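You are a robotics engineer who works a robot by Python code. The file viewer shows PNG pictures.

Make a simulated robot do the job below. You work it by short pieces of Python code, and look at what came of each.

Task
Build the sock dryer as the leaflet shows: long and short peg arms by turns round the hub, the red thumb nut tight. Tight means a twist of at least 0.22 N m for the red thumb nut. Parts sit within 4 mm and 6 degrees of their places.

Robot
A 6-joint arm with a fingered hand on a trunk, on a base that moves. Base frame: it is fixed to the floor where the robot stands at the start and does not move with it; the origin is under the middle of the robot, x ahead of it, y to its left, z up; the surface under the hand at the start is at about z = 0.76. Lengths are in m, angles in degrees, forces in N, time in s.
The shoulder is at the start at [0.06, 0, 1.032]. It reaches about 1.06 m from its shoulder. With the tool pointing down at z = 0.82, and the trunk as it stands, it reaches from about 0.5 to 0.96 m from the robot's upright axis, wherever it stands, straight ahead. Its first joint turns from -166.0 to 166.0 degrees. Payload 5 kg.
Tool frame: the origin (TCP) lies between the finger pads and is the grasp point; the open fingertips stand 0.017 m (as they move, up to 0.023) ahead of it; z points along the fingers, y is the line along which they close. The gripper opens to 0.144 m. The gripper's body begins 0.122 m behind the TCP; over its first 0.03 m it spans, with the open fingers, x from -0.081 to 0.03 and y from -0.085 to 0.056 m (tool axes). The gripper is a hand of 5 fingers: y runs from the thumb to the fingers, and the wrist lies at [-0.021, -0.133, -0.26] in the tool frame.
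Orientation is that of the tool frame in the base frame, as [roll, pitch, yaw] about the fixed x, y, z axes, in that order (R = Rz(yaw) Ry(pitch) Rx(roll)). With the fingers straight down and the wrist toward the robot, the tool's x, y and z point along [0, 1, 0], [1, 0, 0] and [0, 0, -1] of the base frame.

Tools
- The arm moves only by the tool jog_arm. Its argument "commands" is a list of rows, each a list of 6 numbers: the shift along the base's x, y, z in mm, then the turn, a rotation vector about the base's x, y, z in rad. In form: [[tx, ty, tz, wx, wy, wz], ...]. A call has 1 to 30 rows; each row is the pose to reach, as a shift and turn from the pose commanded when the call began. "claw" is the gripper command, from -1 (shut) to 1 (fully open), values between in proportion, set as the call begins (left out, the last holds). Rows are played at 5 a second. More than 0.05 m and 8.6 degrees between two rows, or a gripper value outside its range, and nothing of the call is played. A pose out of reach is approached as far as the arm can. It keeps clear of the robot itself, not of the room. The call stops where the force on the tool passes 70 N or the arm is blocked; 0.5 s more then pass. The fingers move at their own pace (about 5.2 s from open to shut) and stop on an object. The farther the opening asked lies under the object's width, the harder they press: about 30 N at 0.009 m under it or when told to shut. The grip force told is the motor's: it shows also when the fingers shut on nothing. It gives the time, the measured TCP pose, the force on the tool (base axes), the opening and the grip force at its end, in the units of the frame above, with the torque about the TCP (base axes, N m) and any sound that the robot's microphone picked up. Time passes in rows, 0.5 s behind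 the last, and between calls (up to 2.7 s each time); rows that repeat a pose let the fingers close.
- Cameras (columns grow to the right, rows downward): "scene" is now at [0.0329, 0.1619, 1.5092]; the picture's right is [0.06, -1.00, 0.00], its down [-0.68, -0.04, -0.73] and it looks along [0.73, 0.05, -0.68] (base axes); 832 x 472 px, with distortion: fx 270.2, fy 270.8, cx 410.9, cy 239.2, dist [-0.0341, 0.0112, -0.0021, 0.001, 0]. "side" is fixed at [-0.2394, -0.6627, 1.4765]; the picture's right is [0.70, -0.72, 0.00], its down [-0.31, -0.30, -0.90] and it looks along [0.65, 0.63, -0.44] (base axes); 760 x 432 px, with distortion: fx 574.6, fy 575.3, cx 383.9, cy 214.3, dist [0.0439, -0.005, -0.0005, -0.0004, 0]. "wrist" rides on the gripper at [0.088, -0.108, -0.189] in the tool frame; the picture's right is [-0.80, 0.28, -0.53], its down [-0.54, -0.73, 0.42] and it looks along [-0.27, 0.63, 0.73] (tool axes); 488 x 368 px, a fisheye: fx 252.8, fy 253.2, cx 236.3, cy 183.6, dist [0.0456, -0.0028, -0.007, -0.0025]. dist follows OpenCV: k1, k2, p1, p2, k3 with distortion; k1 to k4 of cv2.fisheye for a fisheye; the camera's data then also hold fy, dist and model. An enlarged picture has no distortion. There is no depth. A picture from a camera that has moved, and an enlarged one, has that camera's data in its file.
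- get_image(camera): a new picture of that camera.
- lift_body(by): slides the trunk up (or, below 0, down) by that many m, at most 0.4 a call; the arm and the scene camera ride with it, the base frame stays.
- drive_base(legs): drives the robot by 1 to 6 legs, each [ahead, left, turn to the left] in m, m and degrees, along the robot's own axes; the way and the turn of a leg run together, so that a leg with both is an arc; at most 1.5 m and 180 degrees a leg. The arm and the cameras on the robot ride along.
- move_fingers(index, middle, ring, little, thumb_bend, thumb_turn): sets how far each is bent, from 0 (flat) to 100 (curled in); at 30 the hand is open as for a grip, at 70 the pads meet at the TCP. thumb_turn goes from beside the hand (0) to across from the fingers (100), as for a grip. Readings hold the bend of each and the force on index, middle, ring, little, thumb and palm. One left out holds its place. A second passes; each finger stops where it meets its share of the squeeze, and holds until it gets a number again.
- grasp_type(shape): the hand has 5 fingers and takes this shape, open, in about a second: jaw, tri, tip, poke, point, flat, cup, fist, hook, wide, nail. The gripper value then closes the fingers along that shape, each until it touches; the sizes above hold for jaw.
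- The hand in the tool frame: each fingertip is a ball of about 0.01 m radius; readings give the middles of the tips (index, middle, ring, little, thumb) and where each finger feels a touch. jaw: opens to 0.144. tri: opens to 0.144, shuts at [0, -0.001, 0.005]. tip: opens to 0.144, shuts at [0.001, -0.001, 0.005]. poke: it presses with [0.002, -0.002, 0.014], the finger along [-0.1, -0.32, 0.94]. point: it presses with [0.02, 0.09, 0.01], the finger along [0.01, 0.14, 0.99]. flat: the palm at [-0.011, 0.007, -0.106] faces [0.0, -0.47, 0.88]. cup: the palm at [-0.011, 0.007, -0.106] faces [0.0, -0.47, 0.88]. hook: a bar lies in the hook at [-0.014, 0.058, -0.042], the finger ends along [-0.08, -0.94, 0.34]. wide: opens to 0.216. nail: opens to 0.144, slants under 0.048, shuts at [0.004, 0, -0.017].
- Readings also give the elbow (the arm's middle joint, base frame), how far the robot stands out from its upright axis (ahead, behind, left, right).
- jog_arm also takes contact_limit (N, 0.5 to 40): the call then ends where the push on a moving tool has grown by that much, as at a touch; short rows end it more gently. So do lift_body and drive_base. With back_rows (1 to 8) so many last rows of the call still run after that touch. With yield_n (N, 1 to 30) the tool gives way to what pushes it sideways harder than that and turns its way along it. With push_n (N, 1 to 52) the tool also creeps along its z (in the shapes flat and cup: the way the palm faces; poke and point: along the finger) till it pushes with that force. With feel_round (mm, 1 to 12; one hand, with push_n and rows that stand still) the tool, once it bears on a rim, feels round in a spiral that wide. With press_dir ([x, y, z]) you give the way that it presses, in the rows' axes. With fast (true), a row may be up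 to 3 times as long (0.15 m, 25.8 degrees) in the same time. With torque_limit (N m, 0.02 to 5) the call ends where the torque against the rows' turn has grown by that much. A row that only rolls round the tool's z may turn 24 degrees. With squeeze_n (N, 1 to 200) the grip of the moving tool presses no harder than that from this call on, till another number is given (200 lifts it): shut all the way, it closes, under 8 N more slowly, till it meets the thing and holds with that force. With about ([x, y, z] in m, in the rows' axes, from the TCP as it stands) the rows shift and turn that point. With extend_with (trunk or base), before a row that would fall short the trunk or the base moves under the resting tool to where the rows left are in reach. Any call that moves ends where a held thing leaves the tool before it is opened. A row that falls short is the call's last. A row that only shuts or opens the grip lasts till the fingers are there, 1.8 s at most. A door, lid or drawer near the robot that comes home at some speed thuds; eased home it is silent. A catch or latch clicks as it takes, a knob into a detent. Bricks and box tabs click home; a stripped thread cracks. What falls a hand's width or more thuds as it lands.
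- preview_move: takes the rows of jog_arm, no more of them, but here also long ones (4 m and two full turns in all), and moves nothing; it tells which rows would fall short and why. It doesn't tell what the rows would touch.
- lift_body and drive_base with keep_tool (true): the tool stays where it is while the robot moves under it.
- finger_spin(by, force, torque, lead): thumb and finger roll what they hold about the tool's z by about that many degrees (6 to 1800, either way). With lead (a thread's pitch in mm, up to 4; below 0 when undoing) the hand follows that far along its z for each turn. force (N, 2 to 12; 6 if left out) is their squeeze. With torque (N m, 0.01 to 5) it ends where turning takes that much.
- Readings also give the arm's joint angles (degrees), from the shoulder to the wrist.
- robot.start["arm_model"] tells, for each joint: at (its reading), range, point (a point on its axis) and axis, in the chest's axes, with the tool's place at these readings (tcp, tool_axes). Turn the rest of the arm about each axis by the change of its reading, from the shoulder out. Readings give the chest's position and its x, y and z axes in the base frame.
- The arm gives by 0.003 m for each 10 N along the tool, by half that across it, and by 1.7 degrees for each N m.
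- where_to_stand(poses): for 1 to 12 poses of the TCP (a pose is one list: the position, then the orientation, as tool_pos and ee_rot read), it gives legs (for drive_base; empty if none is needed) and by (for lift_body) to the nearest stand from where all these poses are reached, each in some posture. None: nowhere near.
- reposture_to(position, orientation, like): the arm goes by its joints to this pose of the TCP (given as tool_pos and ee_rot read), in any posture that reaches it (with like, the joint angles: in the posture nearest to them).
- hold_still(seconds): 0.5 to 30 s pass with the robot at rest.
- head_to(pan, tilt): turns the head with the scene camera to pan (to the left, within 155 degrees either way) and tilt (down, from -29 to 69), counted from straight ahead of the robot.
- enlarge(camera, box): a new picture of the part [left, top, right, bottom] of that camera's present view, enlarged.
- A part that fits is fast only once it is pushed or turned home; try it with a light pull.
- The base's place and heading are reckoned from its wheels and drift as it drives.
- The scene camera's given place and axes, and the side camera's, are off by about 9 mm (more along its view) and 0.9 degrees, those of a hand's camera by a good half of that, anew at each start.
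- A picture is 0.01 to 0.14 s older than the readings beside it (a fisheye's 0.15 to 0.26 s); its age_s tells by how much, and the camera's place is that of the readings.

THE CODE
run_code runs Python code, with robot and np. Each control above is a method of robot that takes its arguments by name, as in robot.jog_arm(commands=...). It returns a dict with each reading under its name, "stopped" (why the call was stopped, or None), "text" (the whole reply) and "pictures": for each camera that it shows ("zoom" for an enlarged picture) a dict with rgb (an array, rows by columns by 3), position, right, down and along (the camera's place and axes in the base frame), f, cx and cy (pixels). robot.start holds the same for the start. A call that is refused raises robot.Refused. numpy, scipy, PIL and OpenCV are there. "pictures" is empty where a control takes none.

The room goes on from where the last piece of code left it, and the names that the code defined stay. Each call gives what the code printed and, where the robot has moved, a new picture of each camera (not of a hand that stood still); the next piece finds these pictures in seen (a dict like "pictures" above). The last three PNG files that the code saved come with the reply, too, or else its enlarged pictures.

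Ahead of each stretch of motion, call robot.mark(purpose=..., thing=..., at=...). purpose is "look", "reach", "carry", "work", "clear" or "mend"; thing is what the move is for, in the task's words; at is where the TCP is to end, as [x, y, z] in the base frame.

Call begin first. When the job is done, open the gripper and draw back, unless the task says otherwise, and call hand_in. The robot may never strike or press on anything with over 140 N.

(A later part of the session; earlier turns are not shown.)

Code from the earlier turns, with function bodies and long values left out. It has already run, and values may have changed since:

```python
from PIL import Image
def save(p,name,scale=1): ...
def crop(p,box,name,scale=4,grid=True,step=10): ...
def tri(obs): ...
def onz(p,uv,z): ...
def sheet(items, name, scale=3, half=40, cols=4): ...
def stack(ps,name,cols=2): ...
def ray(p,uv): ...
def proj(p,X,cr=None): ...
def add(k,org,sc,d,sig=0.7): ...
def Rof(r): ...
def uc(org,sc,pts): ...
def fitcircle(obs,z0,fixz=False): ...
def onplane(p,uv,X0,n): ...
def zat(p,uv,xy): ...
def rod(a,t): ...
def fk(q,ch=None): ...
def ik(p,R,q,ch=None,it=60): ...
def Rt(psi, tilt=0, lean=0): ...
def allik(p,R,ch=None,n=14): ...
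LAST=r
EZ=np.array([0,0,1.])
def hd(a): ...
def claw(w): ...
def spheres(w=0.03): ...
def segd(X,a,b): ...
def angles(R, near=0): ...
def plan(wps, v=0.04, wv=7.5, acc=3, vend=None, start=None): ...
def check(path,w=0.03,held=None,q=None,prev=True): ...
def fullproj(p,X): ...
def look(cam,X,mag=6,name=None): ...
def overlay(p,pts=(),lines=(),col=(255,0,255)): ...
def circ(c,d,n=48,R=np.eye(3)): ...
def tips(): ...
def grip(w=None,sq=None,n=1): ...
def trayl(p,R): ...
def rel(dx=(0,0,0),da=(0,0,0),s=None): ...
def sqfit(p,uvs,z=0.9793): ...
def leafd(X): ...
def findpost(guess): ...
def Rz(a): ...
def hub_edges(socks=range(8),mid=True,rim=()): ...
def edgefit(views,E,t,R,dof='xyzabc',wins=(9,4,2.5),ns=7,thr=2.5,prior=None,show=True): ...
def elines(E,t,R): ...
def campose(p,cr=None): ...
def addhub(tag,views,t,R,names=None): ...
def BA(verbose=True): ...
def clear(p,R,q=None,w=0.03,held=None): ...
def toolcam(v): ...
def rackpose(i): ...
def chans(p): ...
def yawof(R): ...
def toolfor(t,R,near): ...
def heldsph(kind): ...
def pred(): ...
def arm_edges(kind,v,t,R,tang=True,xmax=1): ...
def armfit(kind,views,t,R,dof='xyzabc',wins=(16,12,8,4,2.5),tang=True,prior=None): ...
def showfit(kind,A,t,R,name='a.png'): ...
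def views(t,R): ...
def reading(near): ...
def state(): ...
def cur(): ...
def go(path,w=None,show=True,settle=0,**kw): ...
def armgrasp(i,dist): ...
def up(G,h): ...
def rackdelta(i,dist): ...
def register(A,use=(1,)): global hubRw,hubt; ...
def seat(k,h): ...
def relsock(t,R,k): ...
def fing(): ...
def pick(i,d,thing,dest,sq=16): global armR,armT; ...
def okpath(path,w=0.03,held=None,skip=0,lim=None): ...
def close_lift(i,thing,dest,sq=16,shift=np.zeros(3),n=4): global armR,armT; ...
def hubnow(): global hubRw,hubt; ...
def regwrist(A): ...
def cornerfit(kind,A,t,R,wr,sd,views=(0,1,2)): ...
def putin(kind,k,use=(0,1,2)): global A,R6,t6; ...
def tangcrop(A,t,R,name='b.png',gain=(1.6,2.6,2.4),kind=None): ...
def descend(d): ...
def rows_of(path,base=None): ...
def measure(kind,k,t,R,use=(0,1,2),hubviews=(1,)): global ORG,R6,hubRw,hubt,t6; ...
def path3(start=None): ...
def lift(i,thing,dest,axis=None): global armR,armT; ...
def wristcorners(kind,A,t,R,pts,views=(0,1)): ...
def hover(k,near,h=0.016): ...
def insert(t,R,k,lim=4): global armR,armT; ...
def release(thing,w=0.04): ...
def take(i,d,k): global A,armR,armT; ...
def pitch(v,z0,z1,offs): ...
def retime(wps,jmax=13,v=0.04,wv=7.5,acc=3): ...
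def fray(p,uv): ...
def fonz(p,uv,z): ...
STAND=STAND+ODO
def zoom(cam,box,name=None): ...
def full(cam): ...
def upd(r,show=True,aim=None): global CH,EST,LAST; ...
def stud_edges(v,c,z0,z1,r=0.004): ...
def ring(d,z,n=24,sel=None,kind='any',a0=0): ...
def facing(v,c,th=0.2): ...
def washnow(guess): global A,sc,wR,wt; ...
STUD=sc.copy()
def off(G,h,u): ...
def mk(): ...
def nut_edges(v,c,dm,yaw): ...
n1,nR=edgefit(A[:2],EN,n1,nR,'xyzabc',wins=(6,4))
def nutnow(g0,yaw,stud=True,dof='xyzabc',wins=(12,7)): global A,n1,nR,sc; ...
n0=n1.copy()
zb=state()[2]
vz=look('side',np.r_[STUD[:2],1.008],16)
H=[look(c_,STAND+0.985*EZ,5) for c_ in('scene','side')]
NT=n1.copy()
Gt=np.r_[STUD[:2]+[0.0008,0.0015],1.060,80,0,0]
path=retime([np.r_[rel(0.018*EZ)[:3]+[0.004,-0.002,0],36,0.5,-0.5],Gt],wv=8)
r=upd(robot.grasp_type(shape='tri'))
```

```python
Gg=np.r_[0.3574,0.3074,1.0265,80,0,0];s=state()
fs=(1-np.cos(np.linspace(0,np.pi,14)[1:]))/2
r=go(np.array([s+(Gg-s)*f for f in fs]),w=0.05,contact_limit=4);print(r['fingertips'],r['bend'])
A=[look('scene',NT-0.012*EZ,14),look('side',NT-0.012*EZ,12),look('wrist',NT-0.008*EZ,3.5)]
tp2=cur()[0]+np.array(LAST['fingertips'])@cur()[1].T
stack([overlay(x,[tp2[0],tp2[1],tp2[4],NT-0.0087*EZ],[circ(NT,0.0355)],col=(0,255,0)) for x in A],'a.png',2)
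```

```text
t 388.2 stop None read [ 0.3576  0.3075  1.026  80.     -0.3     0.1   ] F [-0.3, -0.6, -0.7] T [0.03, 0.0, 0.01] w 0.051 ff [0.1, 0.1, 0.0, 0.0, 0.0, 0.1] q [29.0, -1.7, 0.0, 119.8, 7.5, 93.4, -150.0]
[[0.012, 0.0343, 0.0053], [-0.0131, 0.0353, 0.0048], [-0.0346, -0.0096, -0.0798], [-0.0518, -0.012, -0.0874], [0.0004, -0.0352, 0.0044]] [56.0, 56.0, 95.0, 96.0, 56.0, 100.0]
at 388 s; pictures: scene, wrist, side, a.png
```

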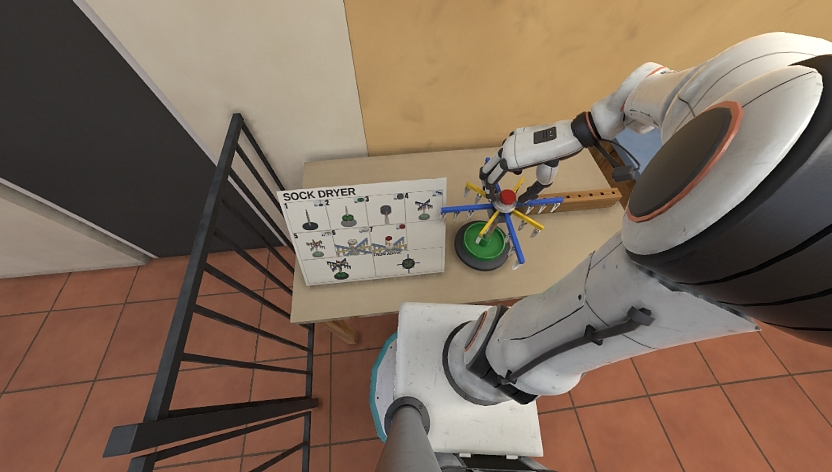

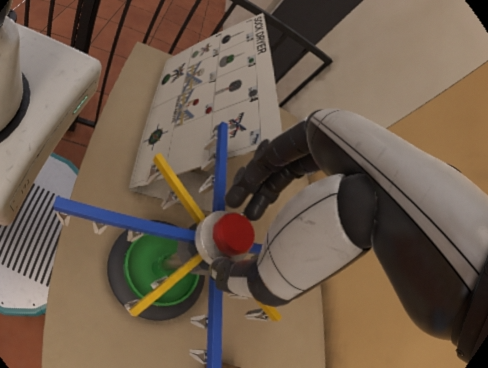

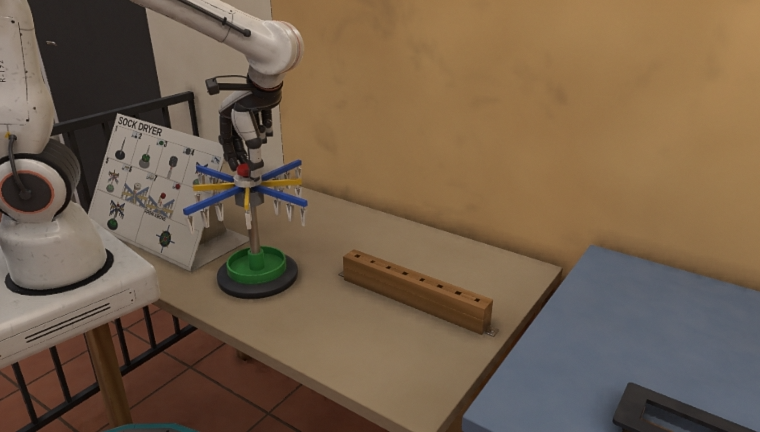

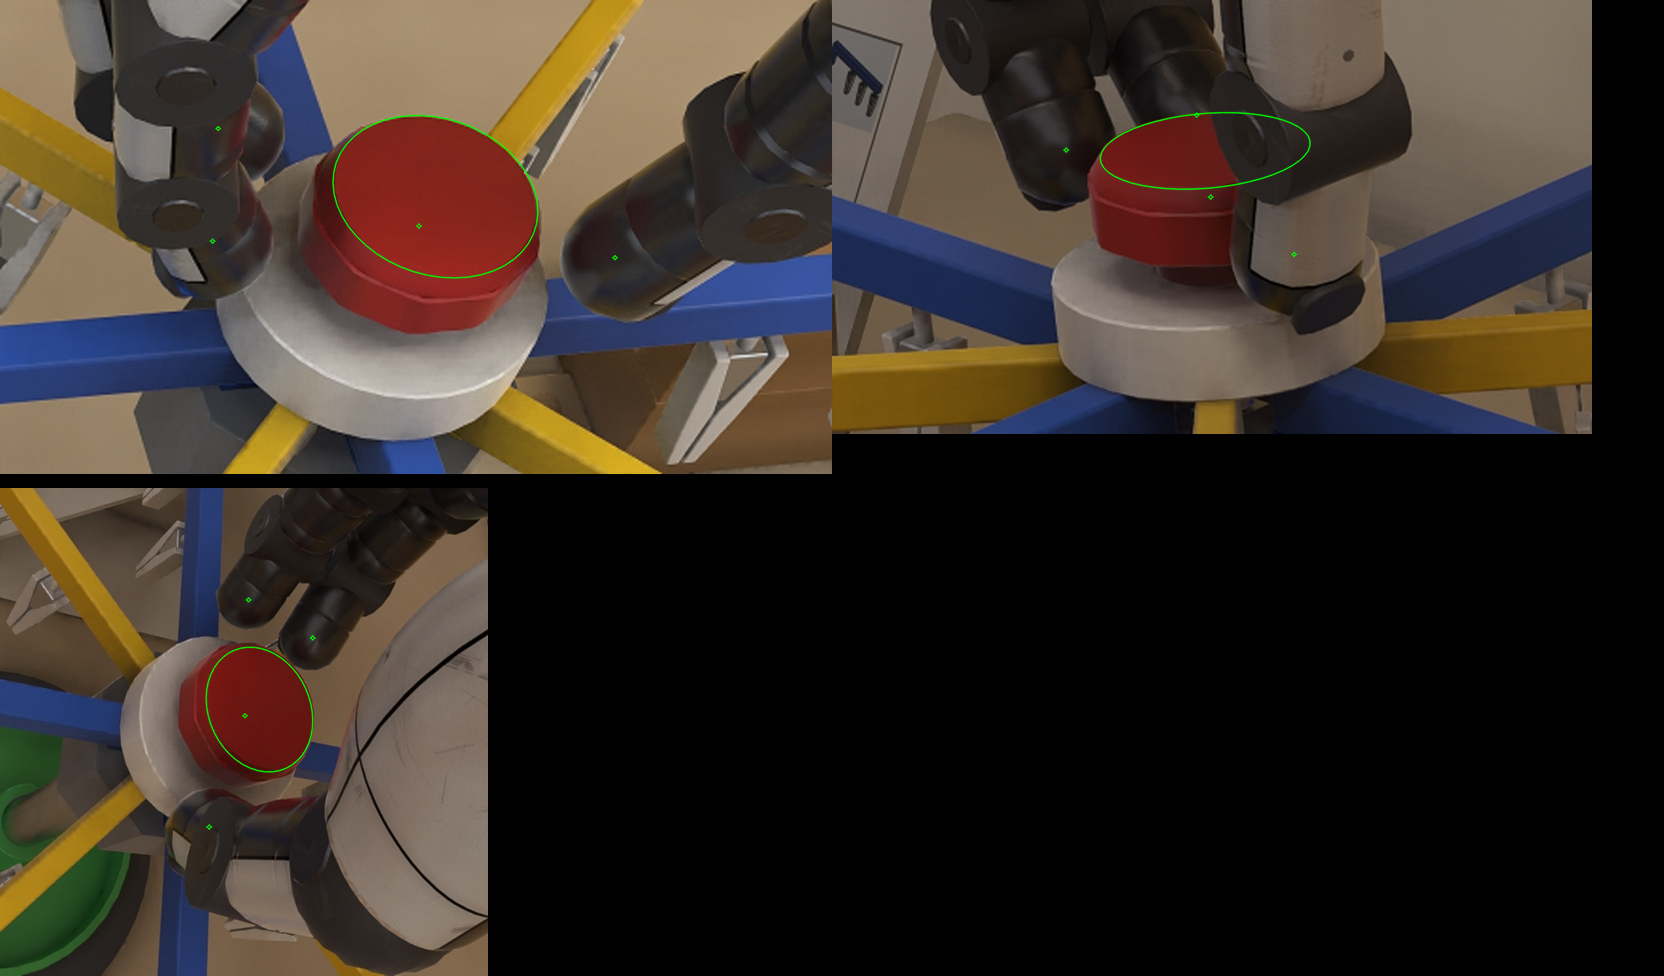

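```python
c=-0.0012*hd(80)
r=go(np.array([rel(c)]*6),w=0,squeeze_n=22);print(r['fingertips'],r.get('touch'),r['grip_force'])
def nutviews(name='a.png'):
    A=[look('scene',NT-0.012*EZ,14),look('side',NT-0.012*EZ,12),look('wrist',NT-0.008*EZ,3.5),look('side',STAND+0.88*EZ,2.7)]
    stack([overlay(x,[],[circ(NT,0.0355)],col=(0,255,0)) for x in A],name,2);return A
B0=nutviews()
```

```text
t 389.9 stop None read [ 0.357   0.3063  1.0278 80.     -0.3     0.1   ] F [0.11, 0.44, 0.37] T [0.01, -0.03, 0.01] w 0.0329 ff [8.4, 9.2, 0.1, 0.0, 18.0, 0.0] q [29.2, -1.7, 0.0, 119.8, 7.5, 93.6, -150.1]
[[0.0127, 0.0234, 0.0053], [-0.0117, 0.0247, 0.0056], [-0.035, -0.0108, -0.0848], [-0.0506, -0.0112, -0.0938], [0.0005, -0.0264, 0.0031]] [[0.0094, 0.0183, 0.0053], [-0.0084, 0.0186, 0.0046], None, None, [0.0, -0.0188, 0.003]] 22.5
at 390 s; pictures: scene, wrist, side, a.png
```

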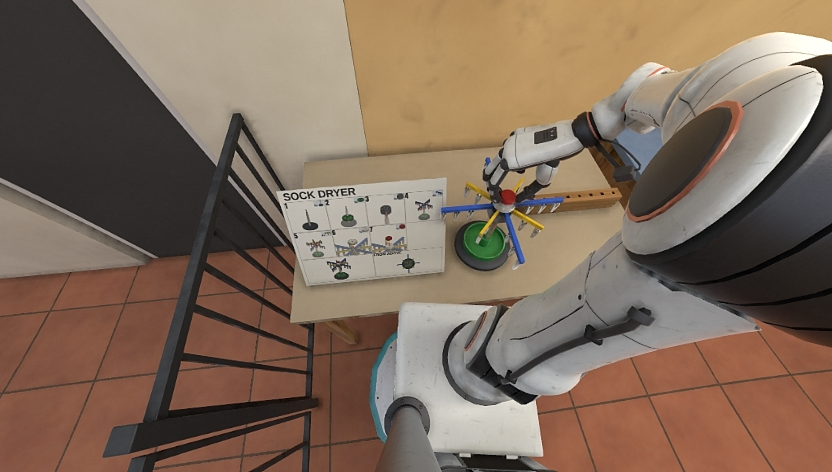

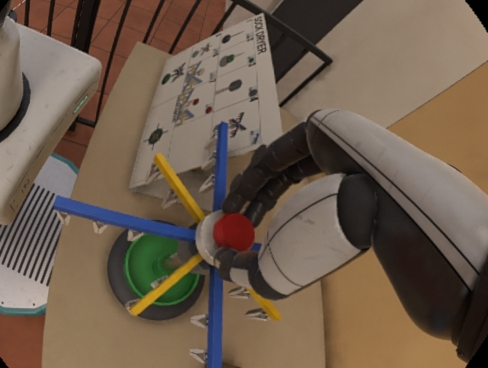

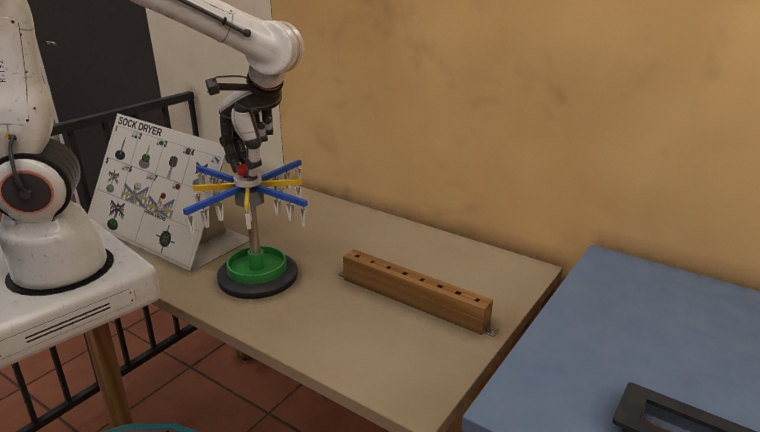

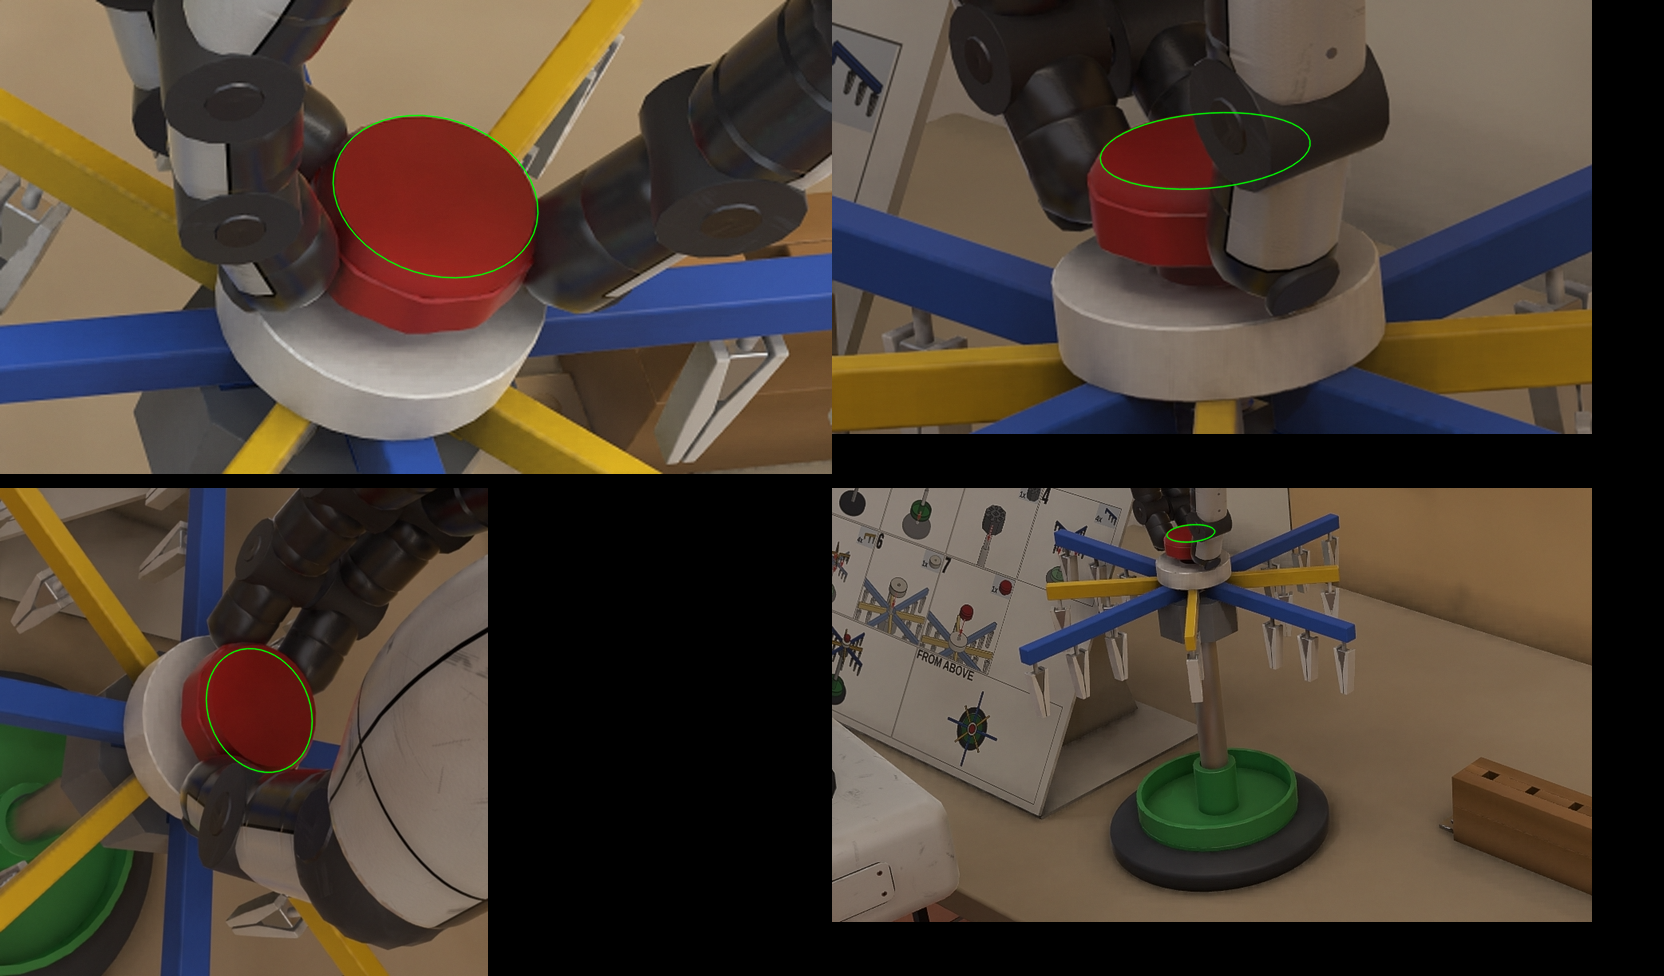

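```python
def twist(deg,step,lim):
    s=state();n=int(round(deg/step));rows=[]
    for k in range(1,n+1):
        g=s.copy();g[3]-=deg*k/n;g[2]-=0.00125*deg*k/n/360;rows.append(g)
    r=go(np.array(rows),torque_limit=lim);print(r['text']);return r
r=twist(36,2.0,0.32)
B1=nutviews()
```

```text
t 392.0 stop stopped in row 7: the torque grew by the amount asked; the commanded pose is now the measured one read [ 0.3567  0.3066  1.0265 70.      0.     -0.1   ] F [-1.2, 0.2, 0.3] T [0.06, 0.02, 0.3] w 0.0315 ff [12.7, 8.9, 0.0, 0.1, 19.4, 0.0] q [30.7, -4.9, 0.0, 123.3, 12.4, 87.8, -141.6] stopped in row 7: the torque grew by the amount asked; the commanded pose is now the measured one
t: 392.0
tool_pos: [0.3567, 0.3066, 1.0265]
ee_rot: [179.9, 0.0, 160.0]
force: [-1.2, 0.2, 0.3]
ft_torque: [0.06, 0.02, 0.3]
grip_width: 0.0315
grip_force: 22.5
shape: tri
bend: [63.0, 62.0, 100.0, 100.0, 60.0, 100.0]
finger forces: [12.7, 8.9, 0.0, 0.1, 19.4, 0.0]
fingertips: [[0.0127, 0.0234, 0.0053], [-0.0117, 0.0247, 0.0056], [-0.0352, -0.0063, -0.0924], [-0.0516, -0.0082, -0.0999], [-0.0017, -0.0273, 0.0027]]
touch: [[0.0085, 0.018, 0.0048], [-0.0098, 0.0175, 0.0047], -, -, [-0.0015, -0.0187, 0.0033]]
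joint angles: [30.7, -4.9, 0.0, 123.3, 12.4, 87.8, -141.6]
elbow: [0.0021, 0.3679, 1.4478]
joints allow a turn about the tool's z of: [70.0, -30.0]
trunk travel left (down, up): [-0.501, 0.089]
robot x, y, heading: [-0.0644, 0.3695, -0.3]
stands out: [0.514, 0.319, 0.319, 0.319]
chest position: [-0.0629, 0.3736, 1.0909]
chest axes: [[1.0, -0.004, -0.0002], [0.004, 1.0, -0.0001], [0.0002, 0.0001, 1.0]]
head pan, tilt: [3.6, 62.0]
stopped in row 7: the torque grew by the amount asked; the commanded pose is now the measured one
at 392 s; pictures: scene, wrist, side, a.png
```

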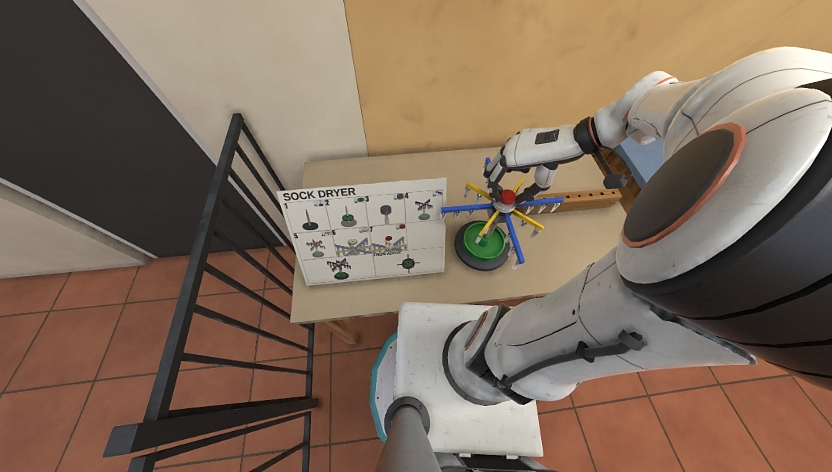

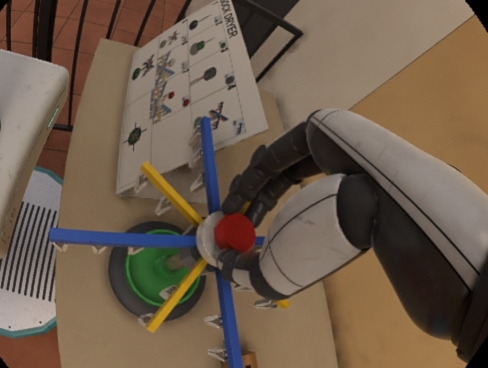

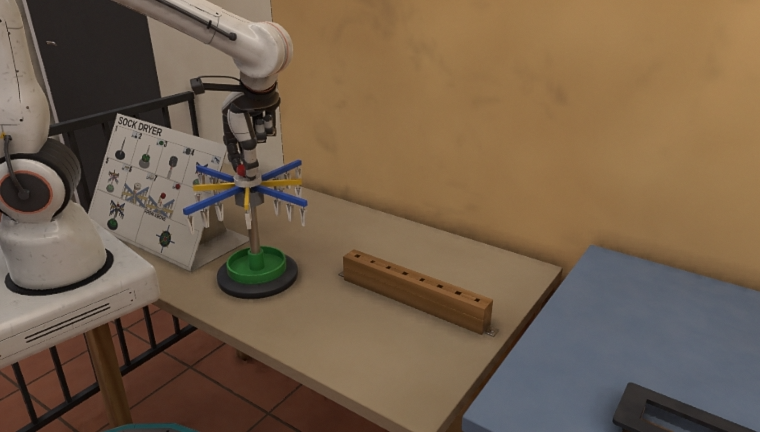

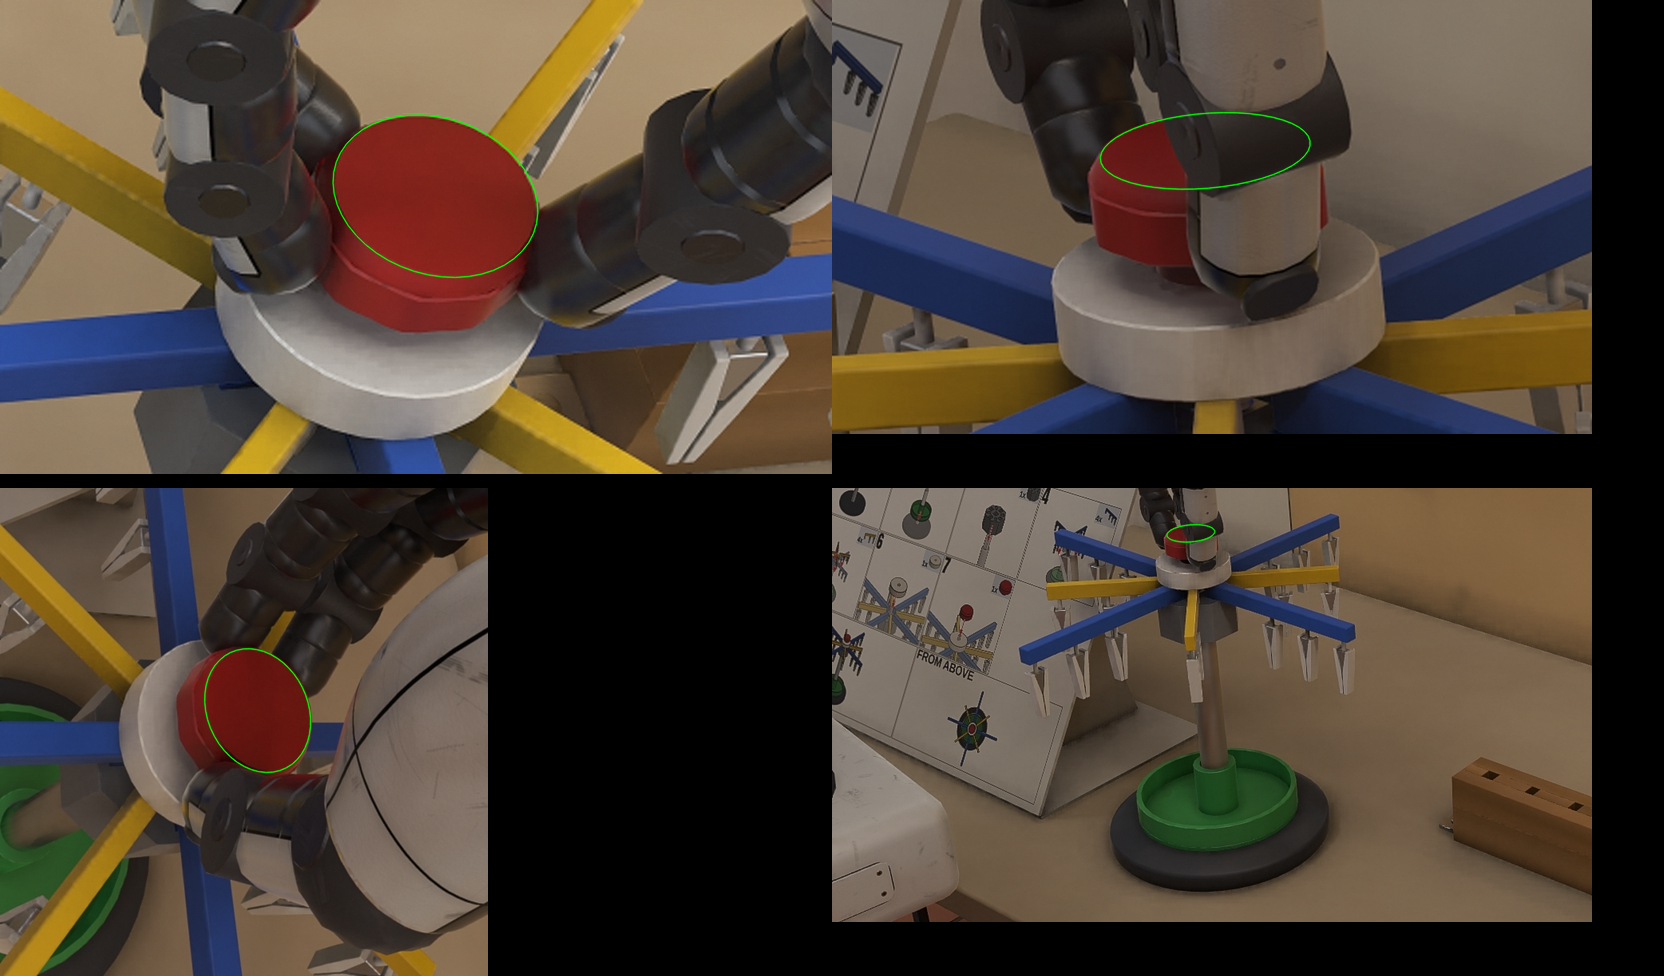

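```python
r=upd(robot.hold_still(seconds=1.0));print(r.get('touch'),r.get('sound'))
a=look('scene',NT-0.012*EZ,14)
def cr(p): q=dict(p);q['rgb']=np.array(Image.fromarray(p['rgb'][90:360,280:580]).resize((600,540),Image.LANCZOS));return q
stack([cr(B0[0]),cr(B1[0]),cr(a)],'a.png',3)
```

```text
t 393.0 stop None read [ 0.3567  0.3066  1.0264 70.1     0.     -0.1   ] F [-1.26, 0.01, 0.7] T [0.03, 0.02, 0.36] w 0.0319 ff [12.6, 8.9, 0.0, 0.0, 19.7, 0.1] q [30.6, -4.9, 0.0, 123.2, 12.4, 87.9, -141.7]
[[0.0086, 0.0181, 0.0052], [-0.0099, 0.0176, 0.005], None, None, [-0.0022, -0.0189, 0.0022]] None
at 393 s; pictures: scene, wrist, side, a.png
```

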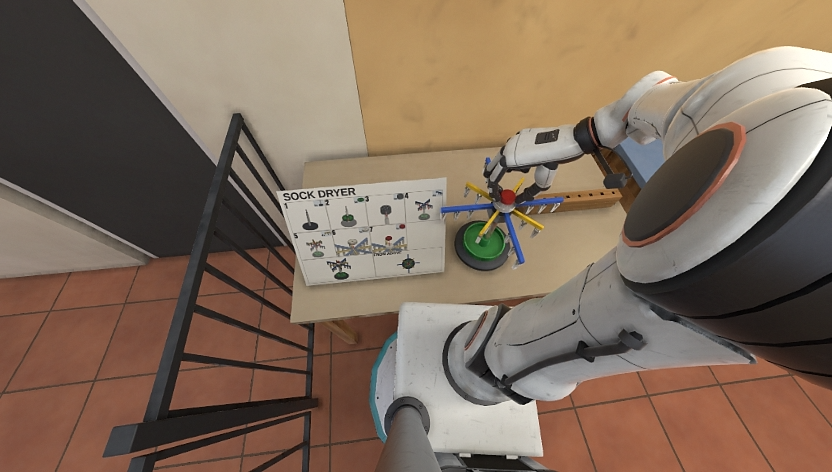

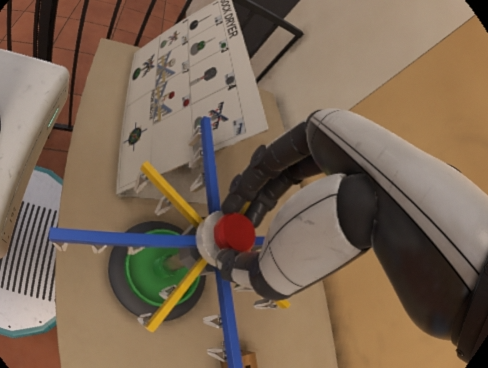

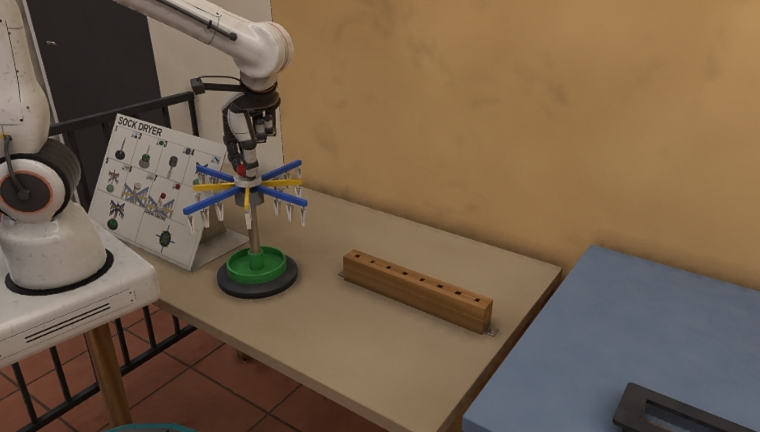

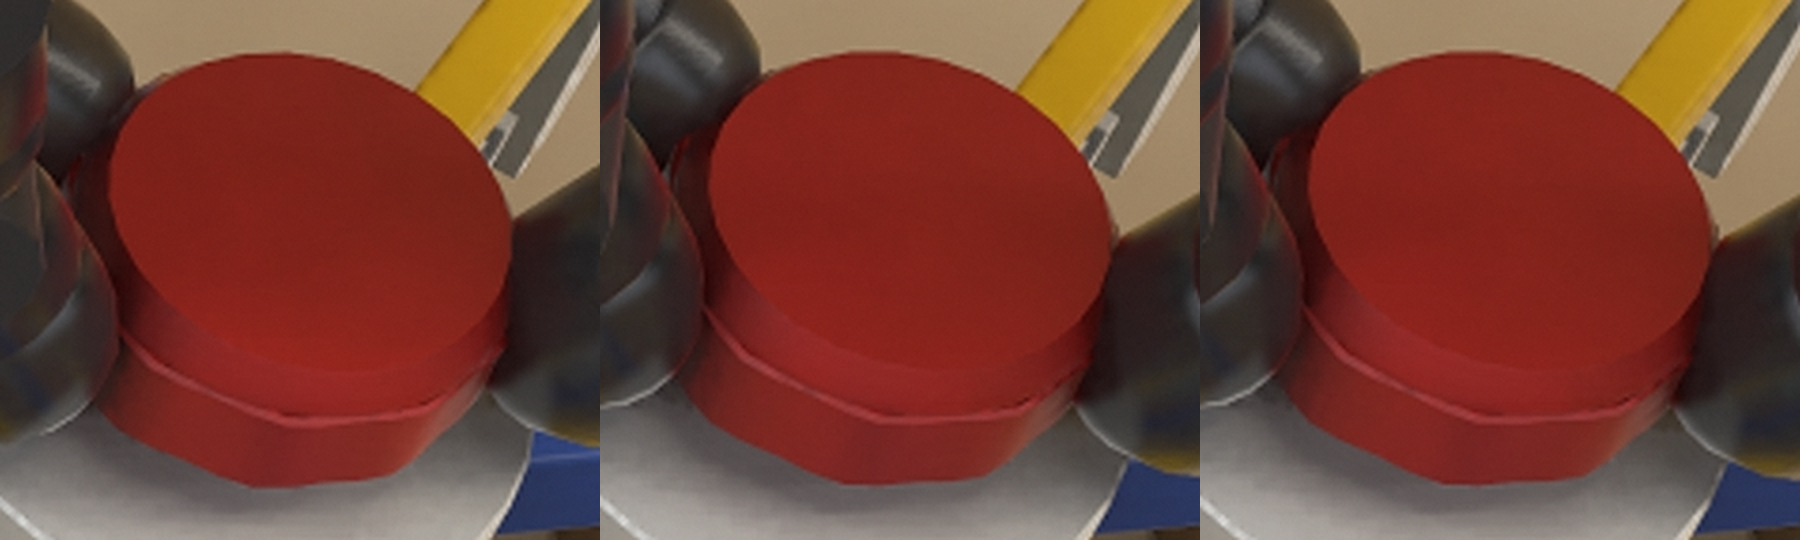

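```python
Ge=np.r_[0.39,0.22,1.15,62,0,0]
def mk(): return retime([rel(0.05*EZ),Ge])
okpath(mk(),0.1,skip=2)
robot.mark(purpose='clear',thing='red thumb nut',at=Ge[:3].tolist())
r=go(np.array([state()]*5),w=0.1);print(r['fingertips'])
assert max(r['finger forces'])<1.5
r=go(mk(),settle=1)
F=[look('scene',STAND+0.93*EZ,4.2),look('side',STAND+0.89*EZ,2.7),look('side',STAND+0.99*EZ,9),look('wrist',STAND+0.98*EZ,2.2)]
stack(F,'a.png',2)
e=nutnow(NT,103,stud=False,wins=(7,5));stack(F,'b.png',2)
```

```text
rows 7 {'post': (74, 2), 'leaf': (104, 2), 'table': (318, 2), 'wall': (311, 6), 'arms': (88, 2), 'hub': (101, 2)} jump 5.2 [  39.   -0.    0.  101.    2.  107. -138.] every row is in reach
t 395.5 stop None read [ 0.357   0.3066  1.0262 69.6     0.     -0.1   ] F [-0.19, -0.04, 0.09] T [0.0, 0.01, 0.01] w 0.0975 ff [0.0, 0.0, 0.0, 0.0, 0.0, 0.0] q [30.7, -5.1, 0.0, 123.4, 12.7, 87.4, -141.1]
[[0.0128, 0.0606, 0.0061], [-0.0121, 0.0598, 0.0063], [-0.0354, -0.0094, -0.079], [-0.051, -0.0122, -0.0885], [-0.0001, -0.0619, 0.0044]]
t 397.4 stop None read [ 0.3908  0.2193  1.1492 61.6     0.1     0.1   ] F [0.0, 0.6, -0.1] T [-0.01, -0.01, -0.04] w 0.0975 ff [0.0, 0.1, 0.0, 0.0, 0.0, 0.0] q [38.6, -0.4, 0.0, 100.8, 2.4, 106.6, -138.2]
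 fit n [189, 227] inl 245 med 0.78 t [0.3567 0.3062 1.0299] rpy [0.88 0.53 0.15]
 fit n [150, 158] inl 190 med 0.83 t [0.3567 0.307  1.0074] rpy [0. 0. 0.]
boss vs stud top mm [ -0.1399  -0.2841 -10.6423] axis [ 0.0092 -0.0154  0.9998] nut-washer [ 0.0043 -0.7682 22.494 ]
at 397 s; pictures: scene, wrist, side, a.png, b.png
```

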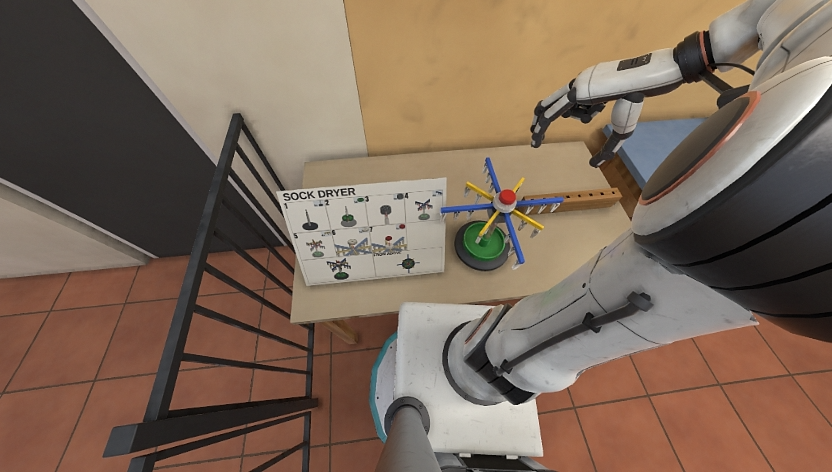

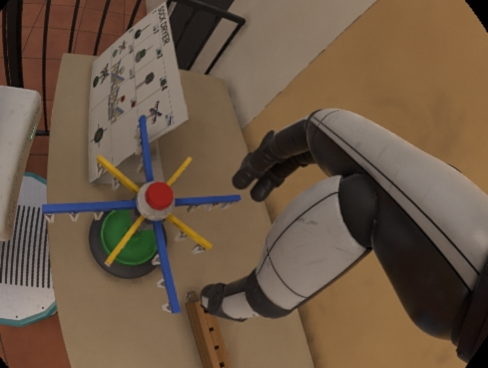

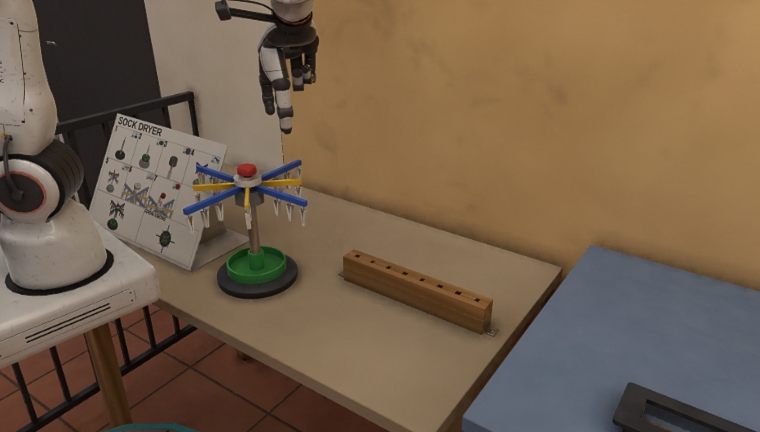

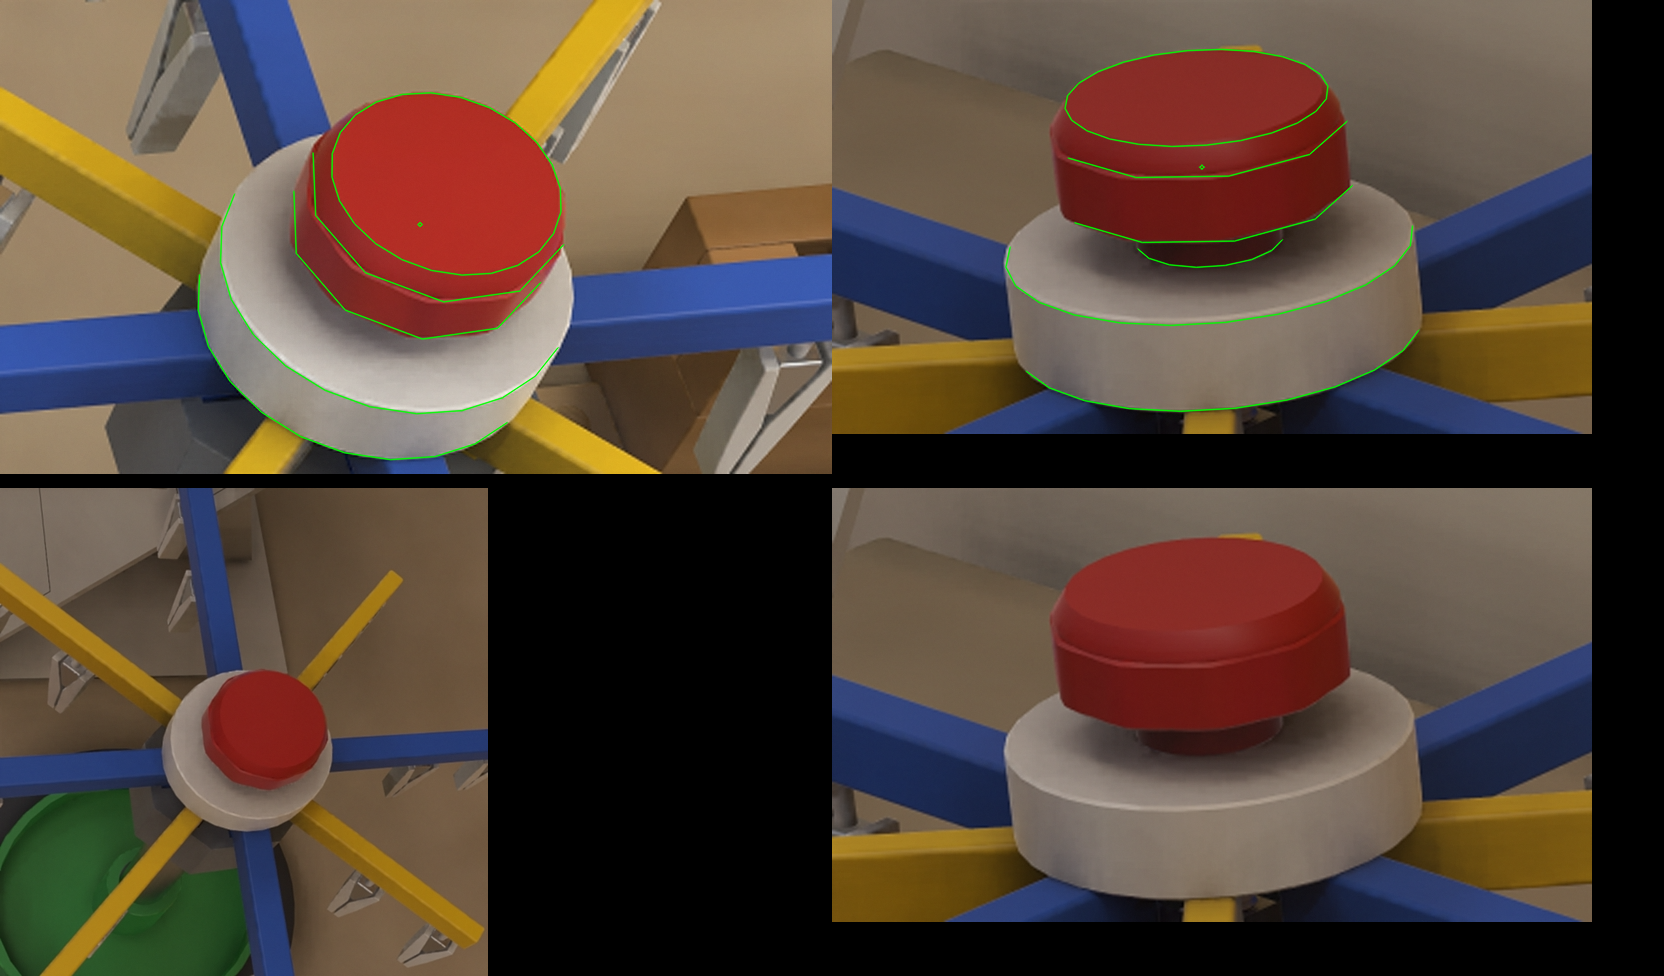

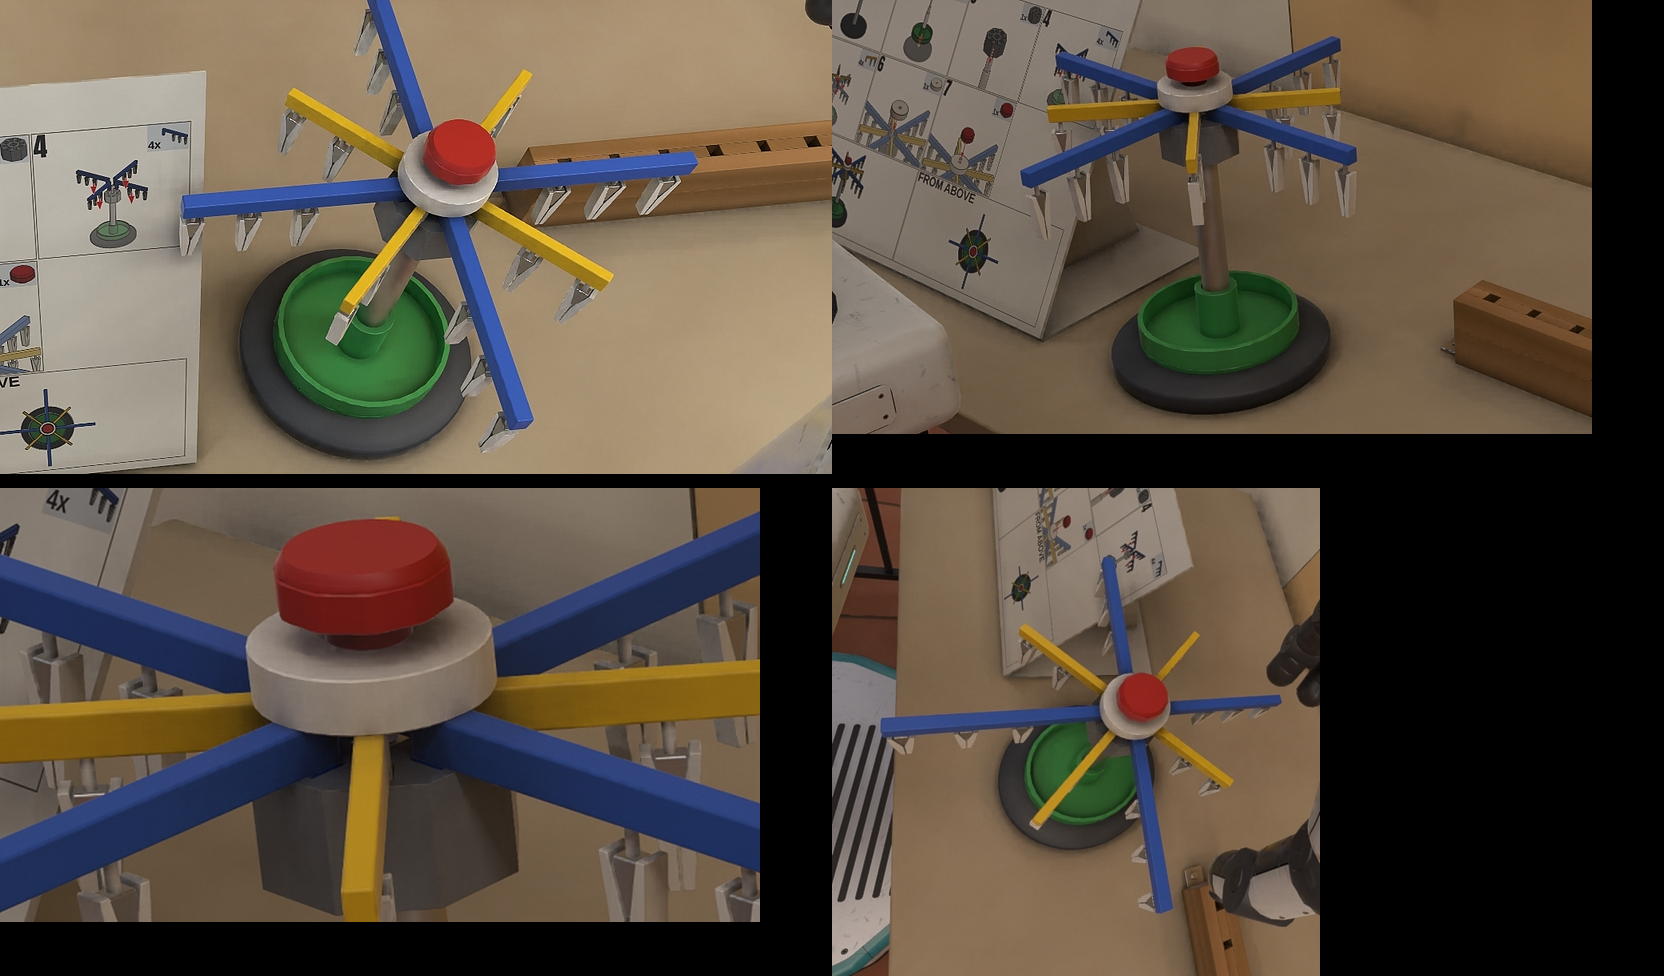

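Request:
hand_in()

```text
Handed in.
```

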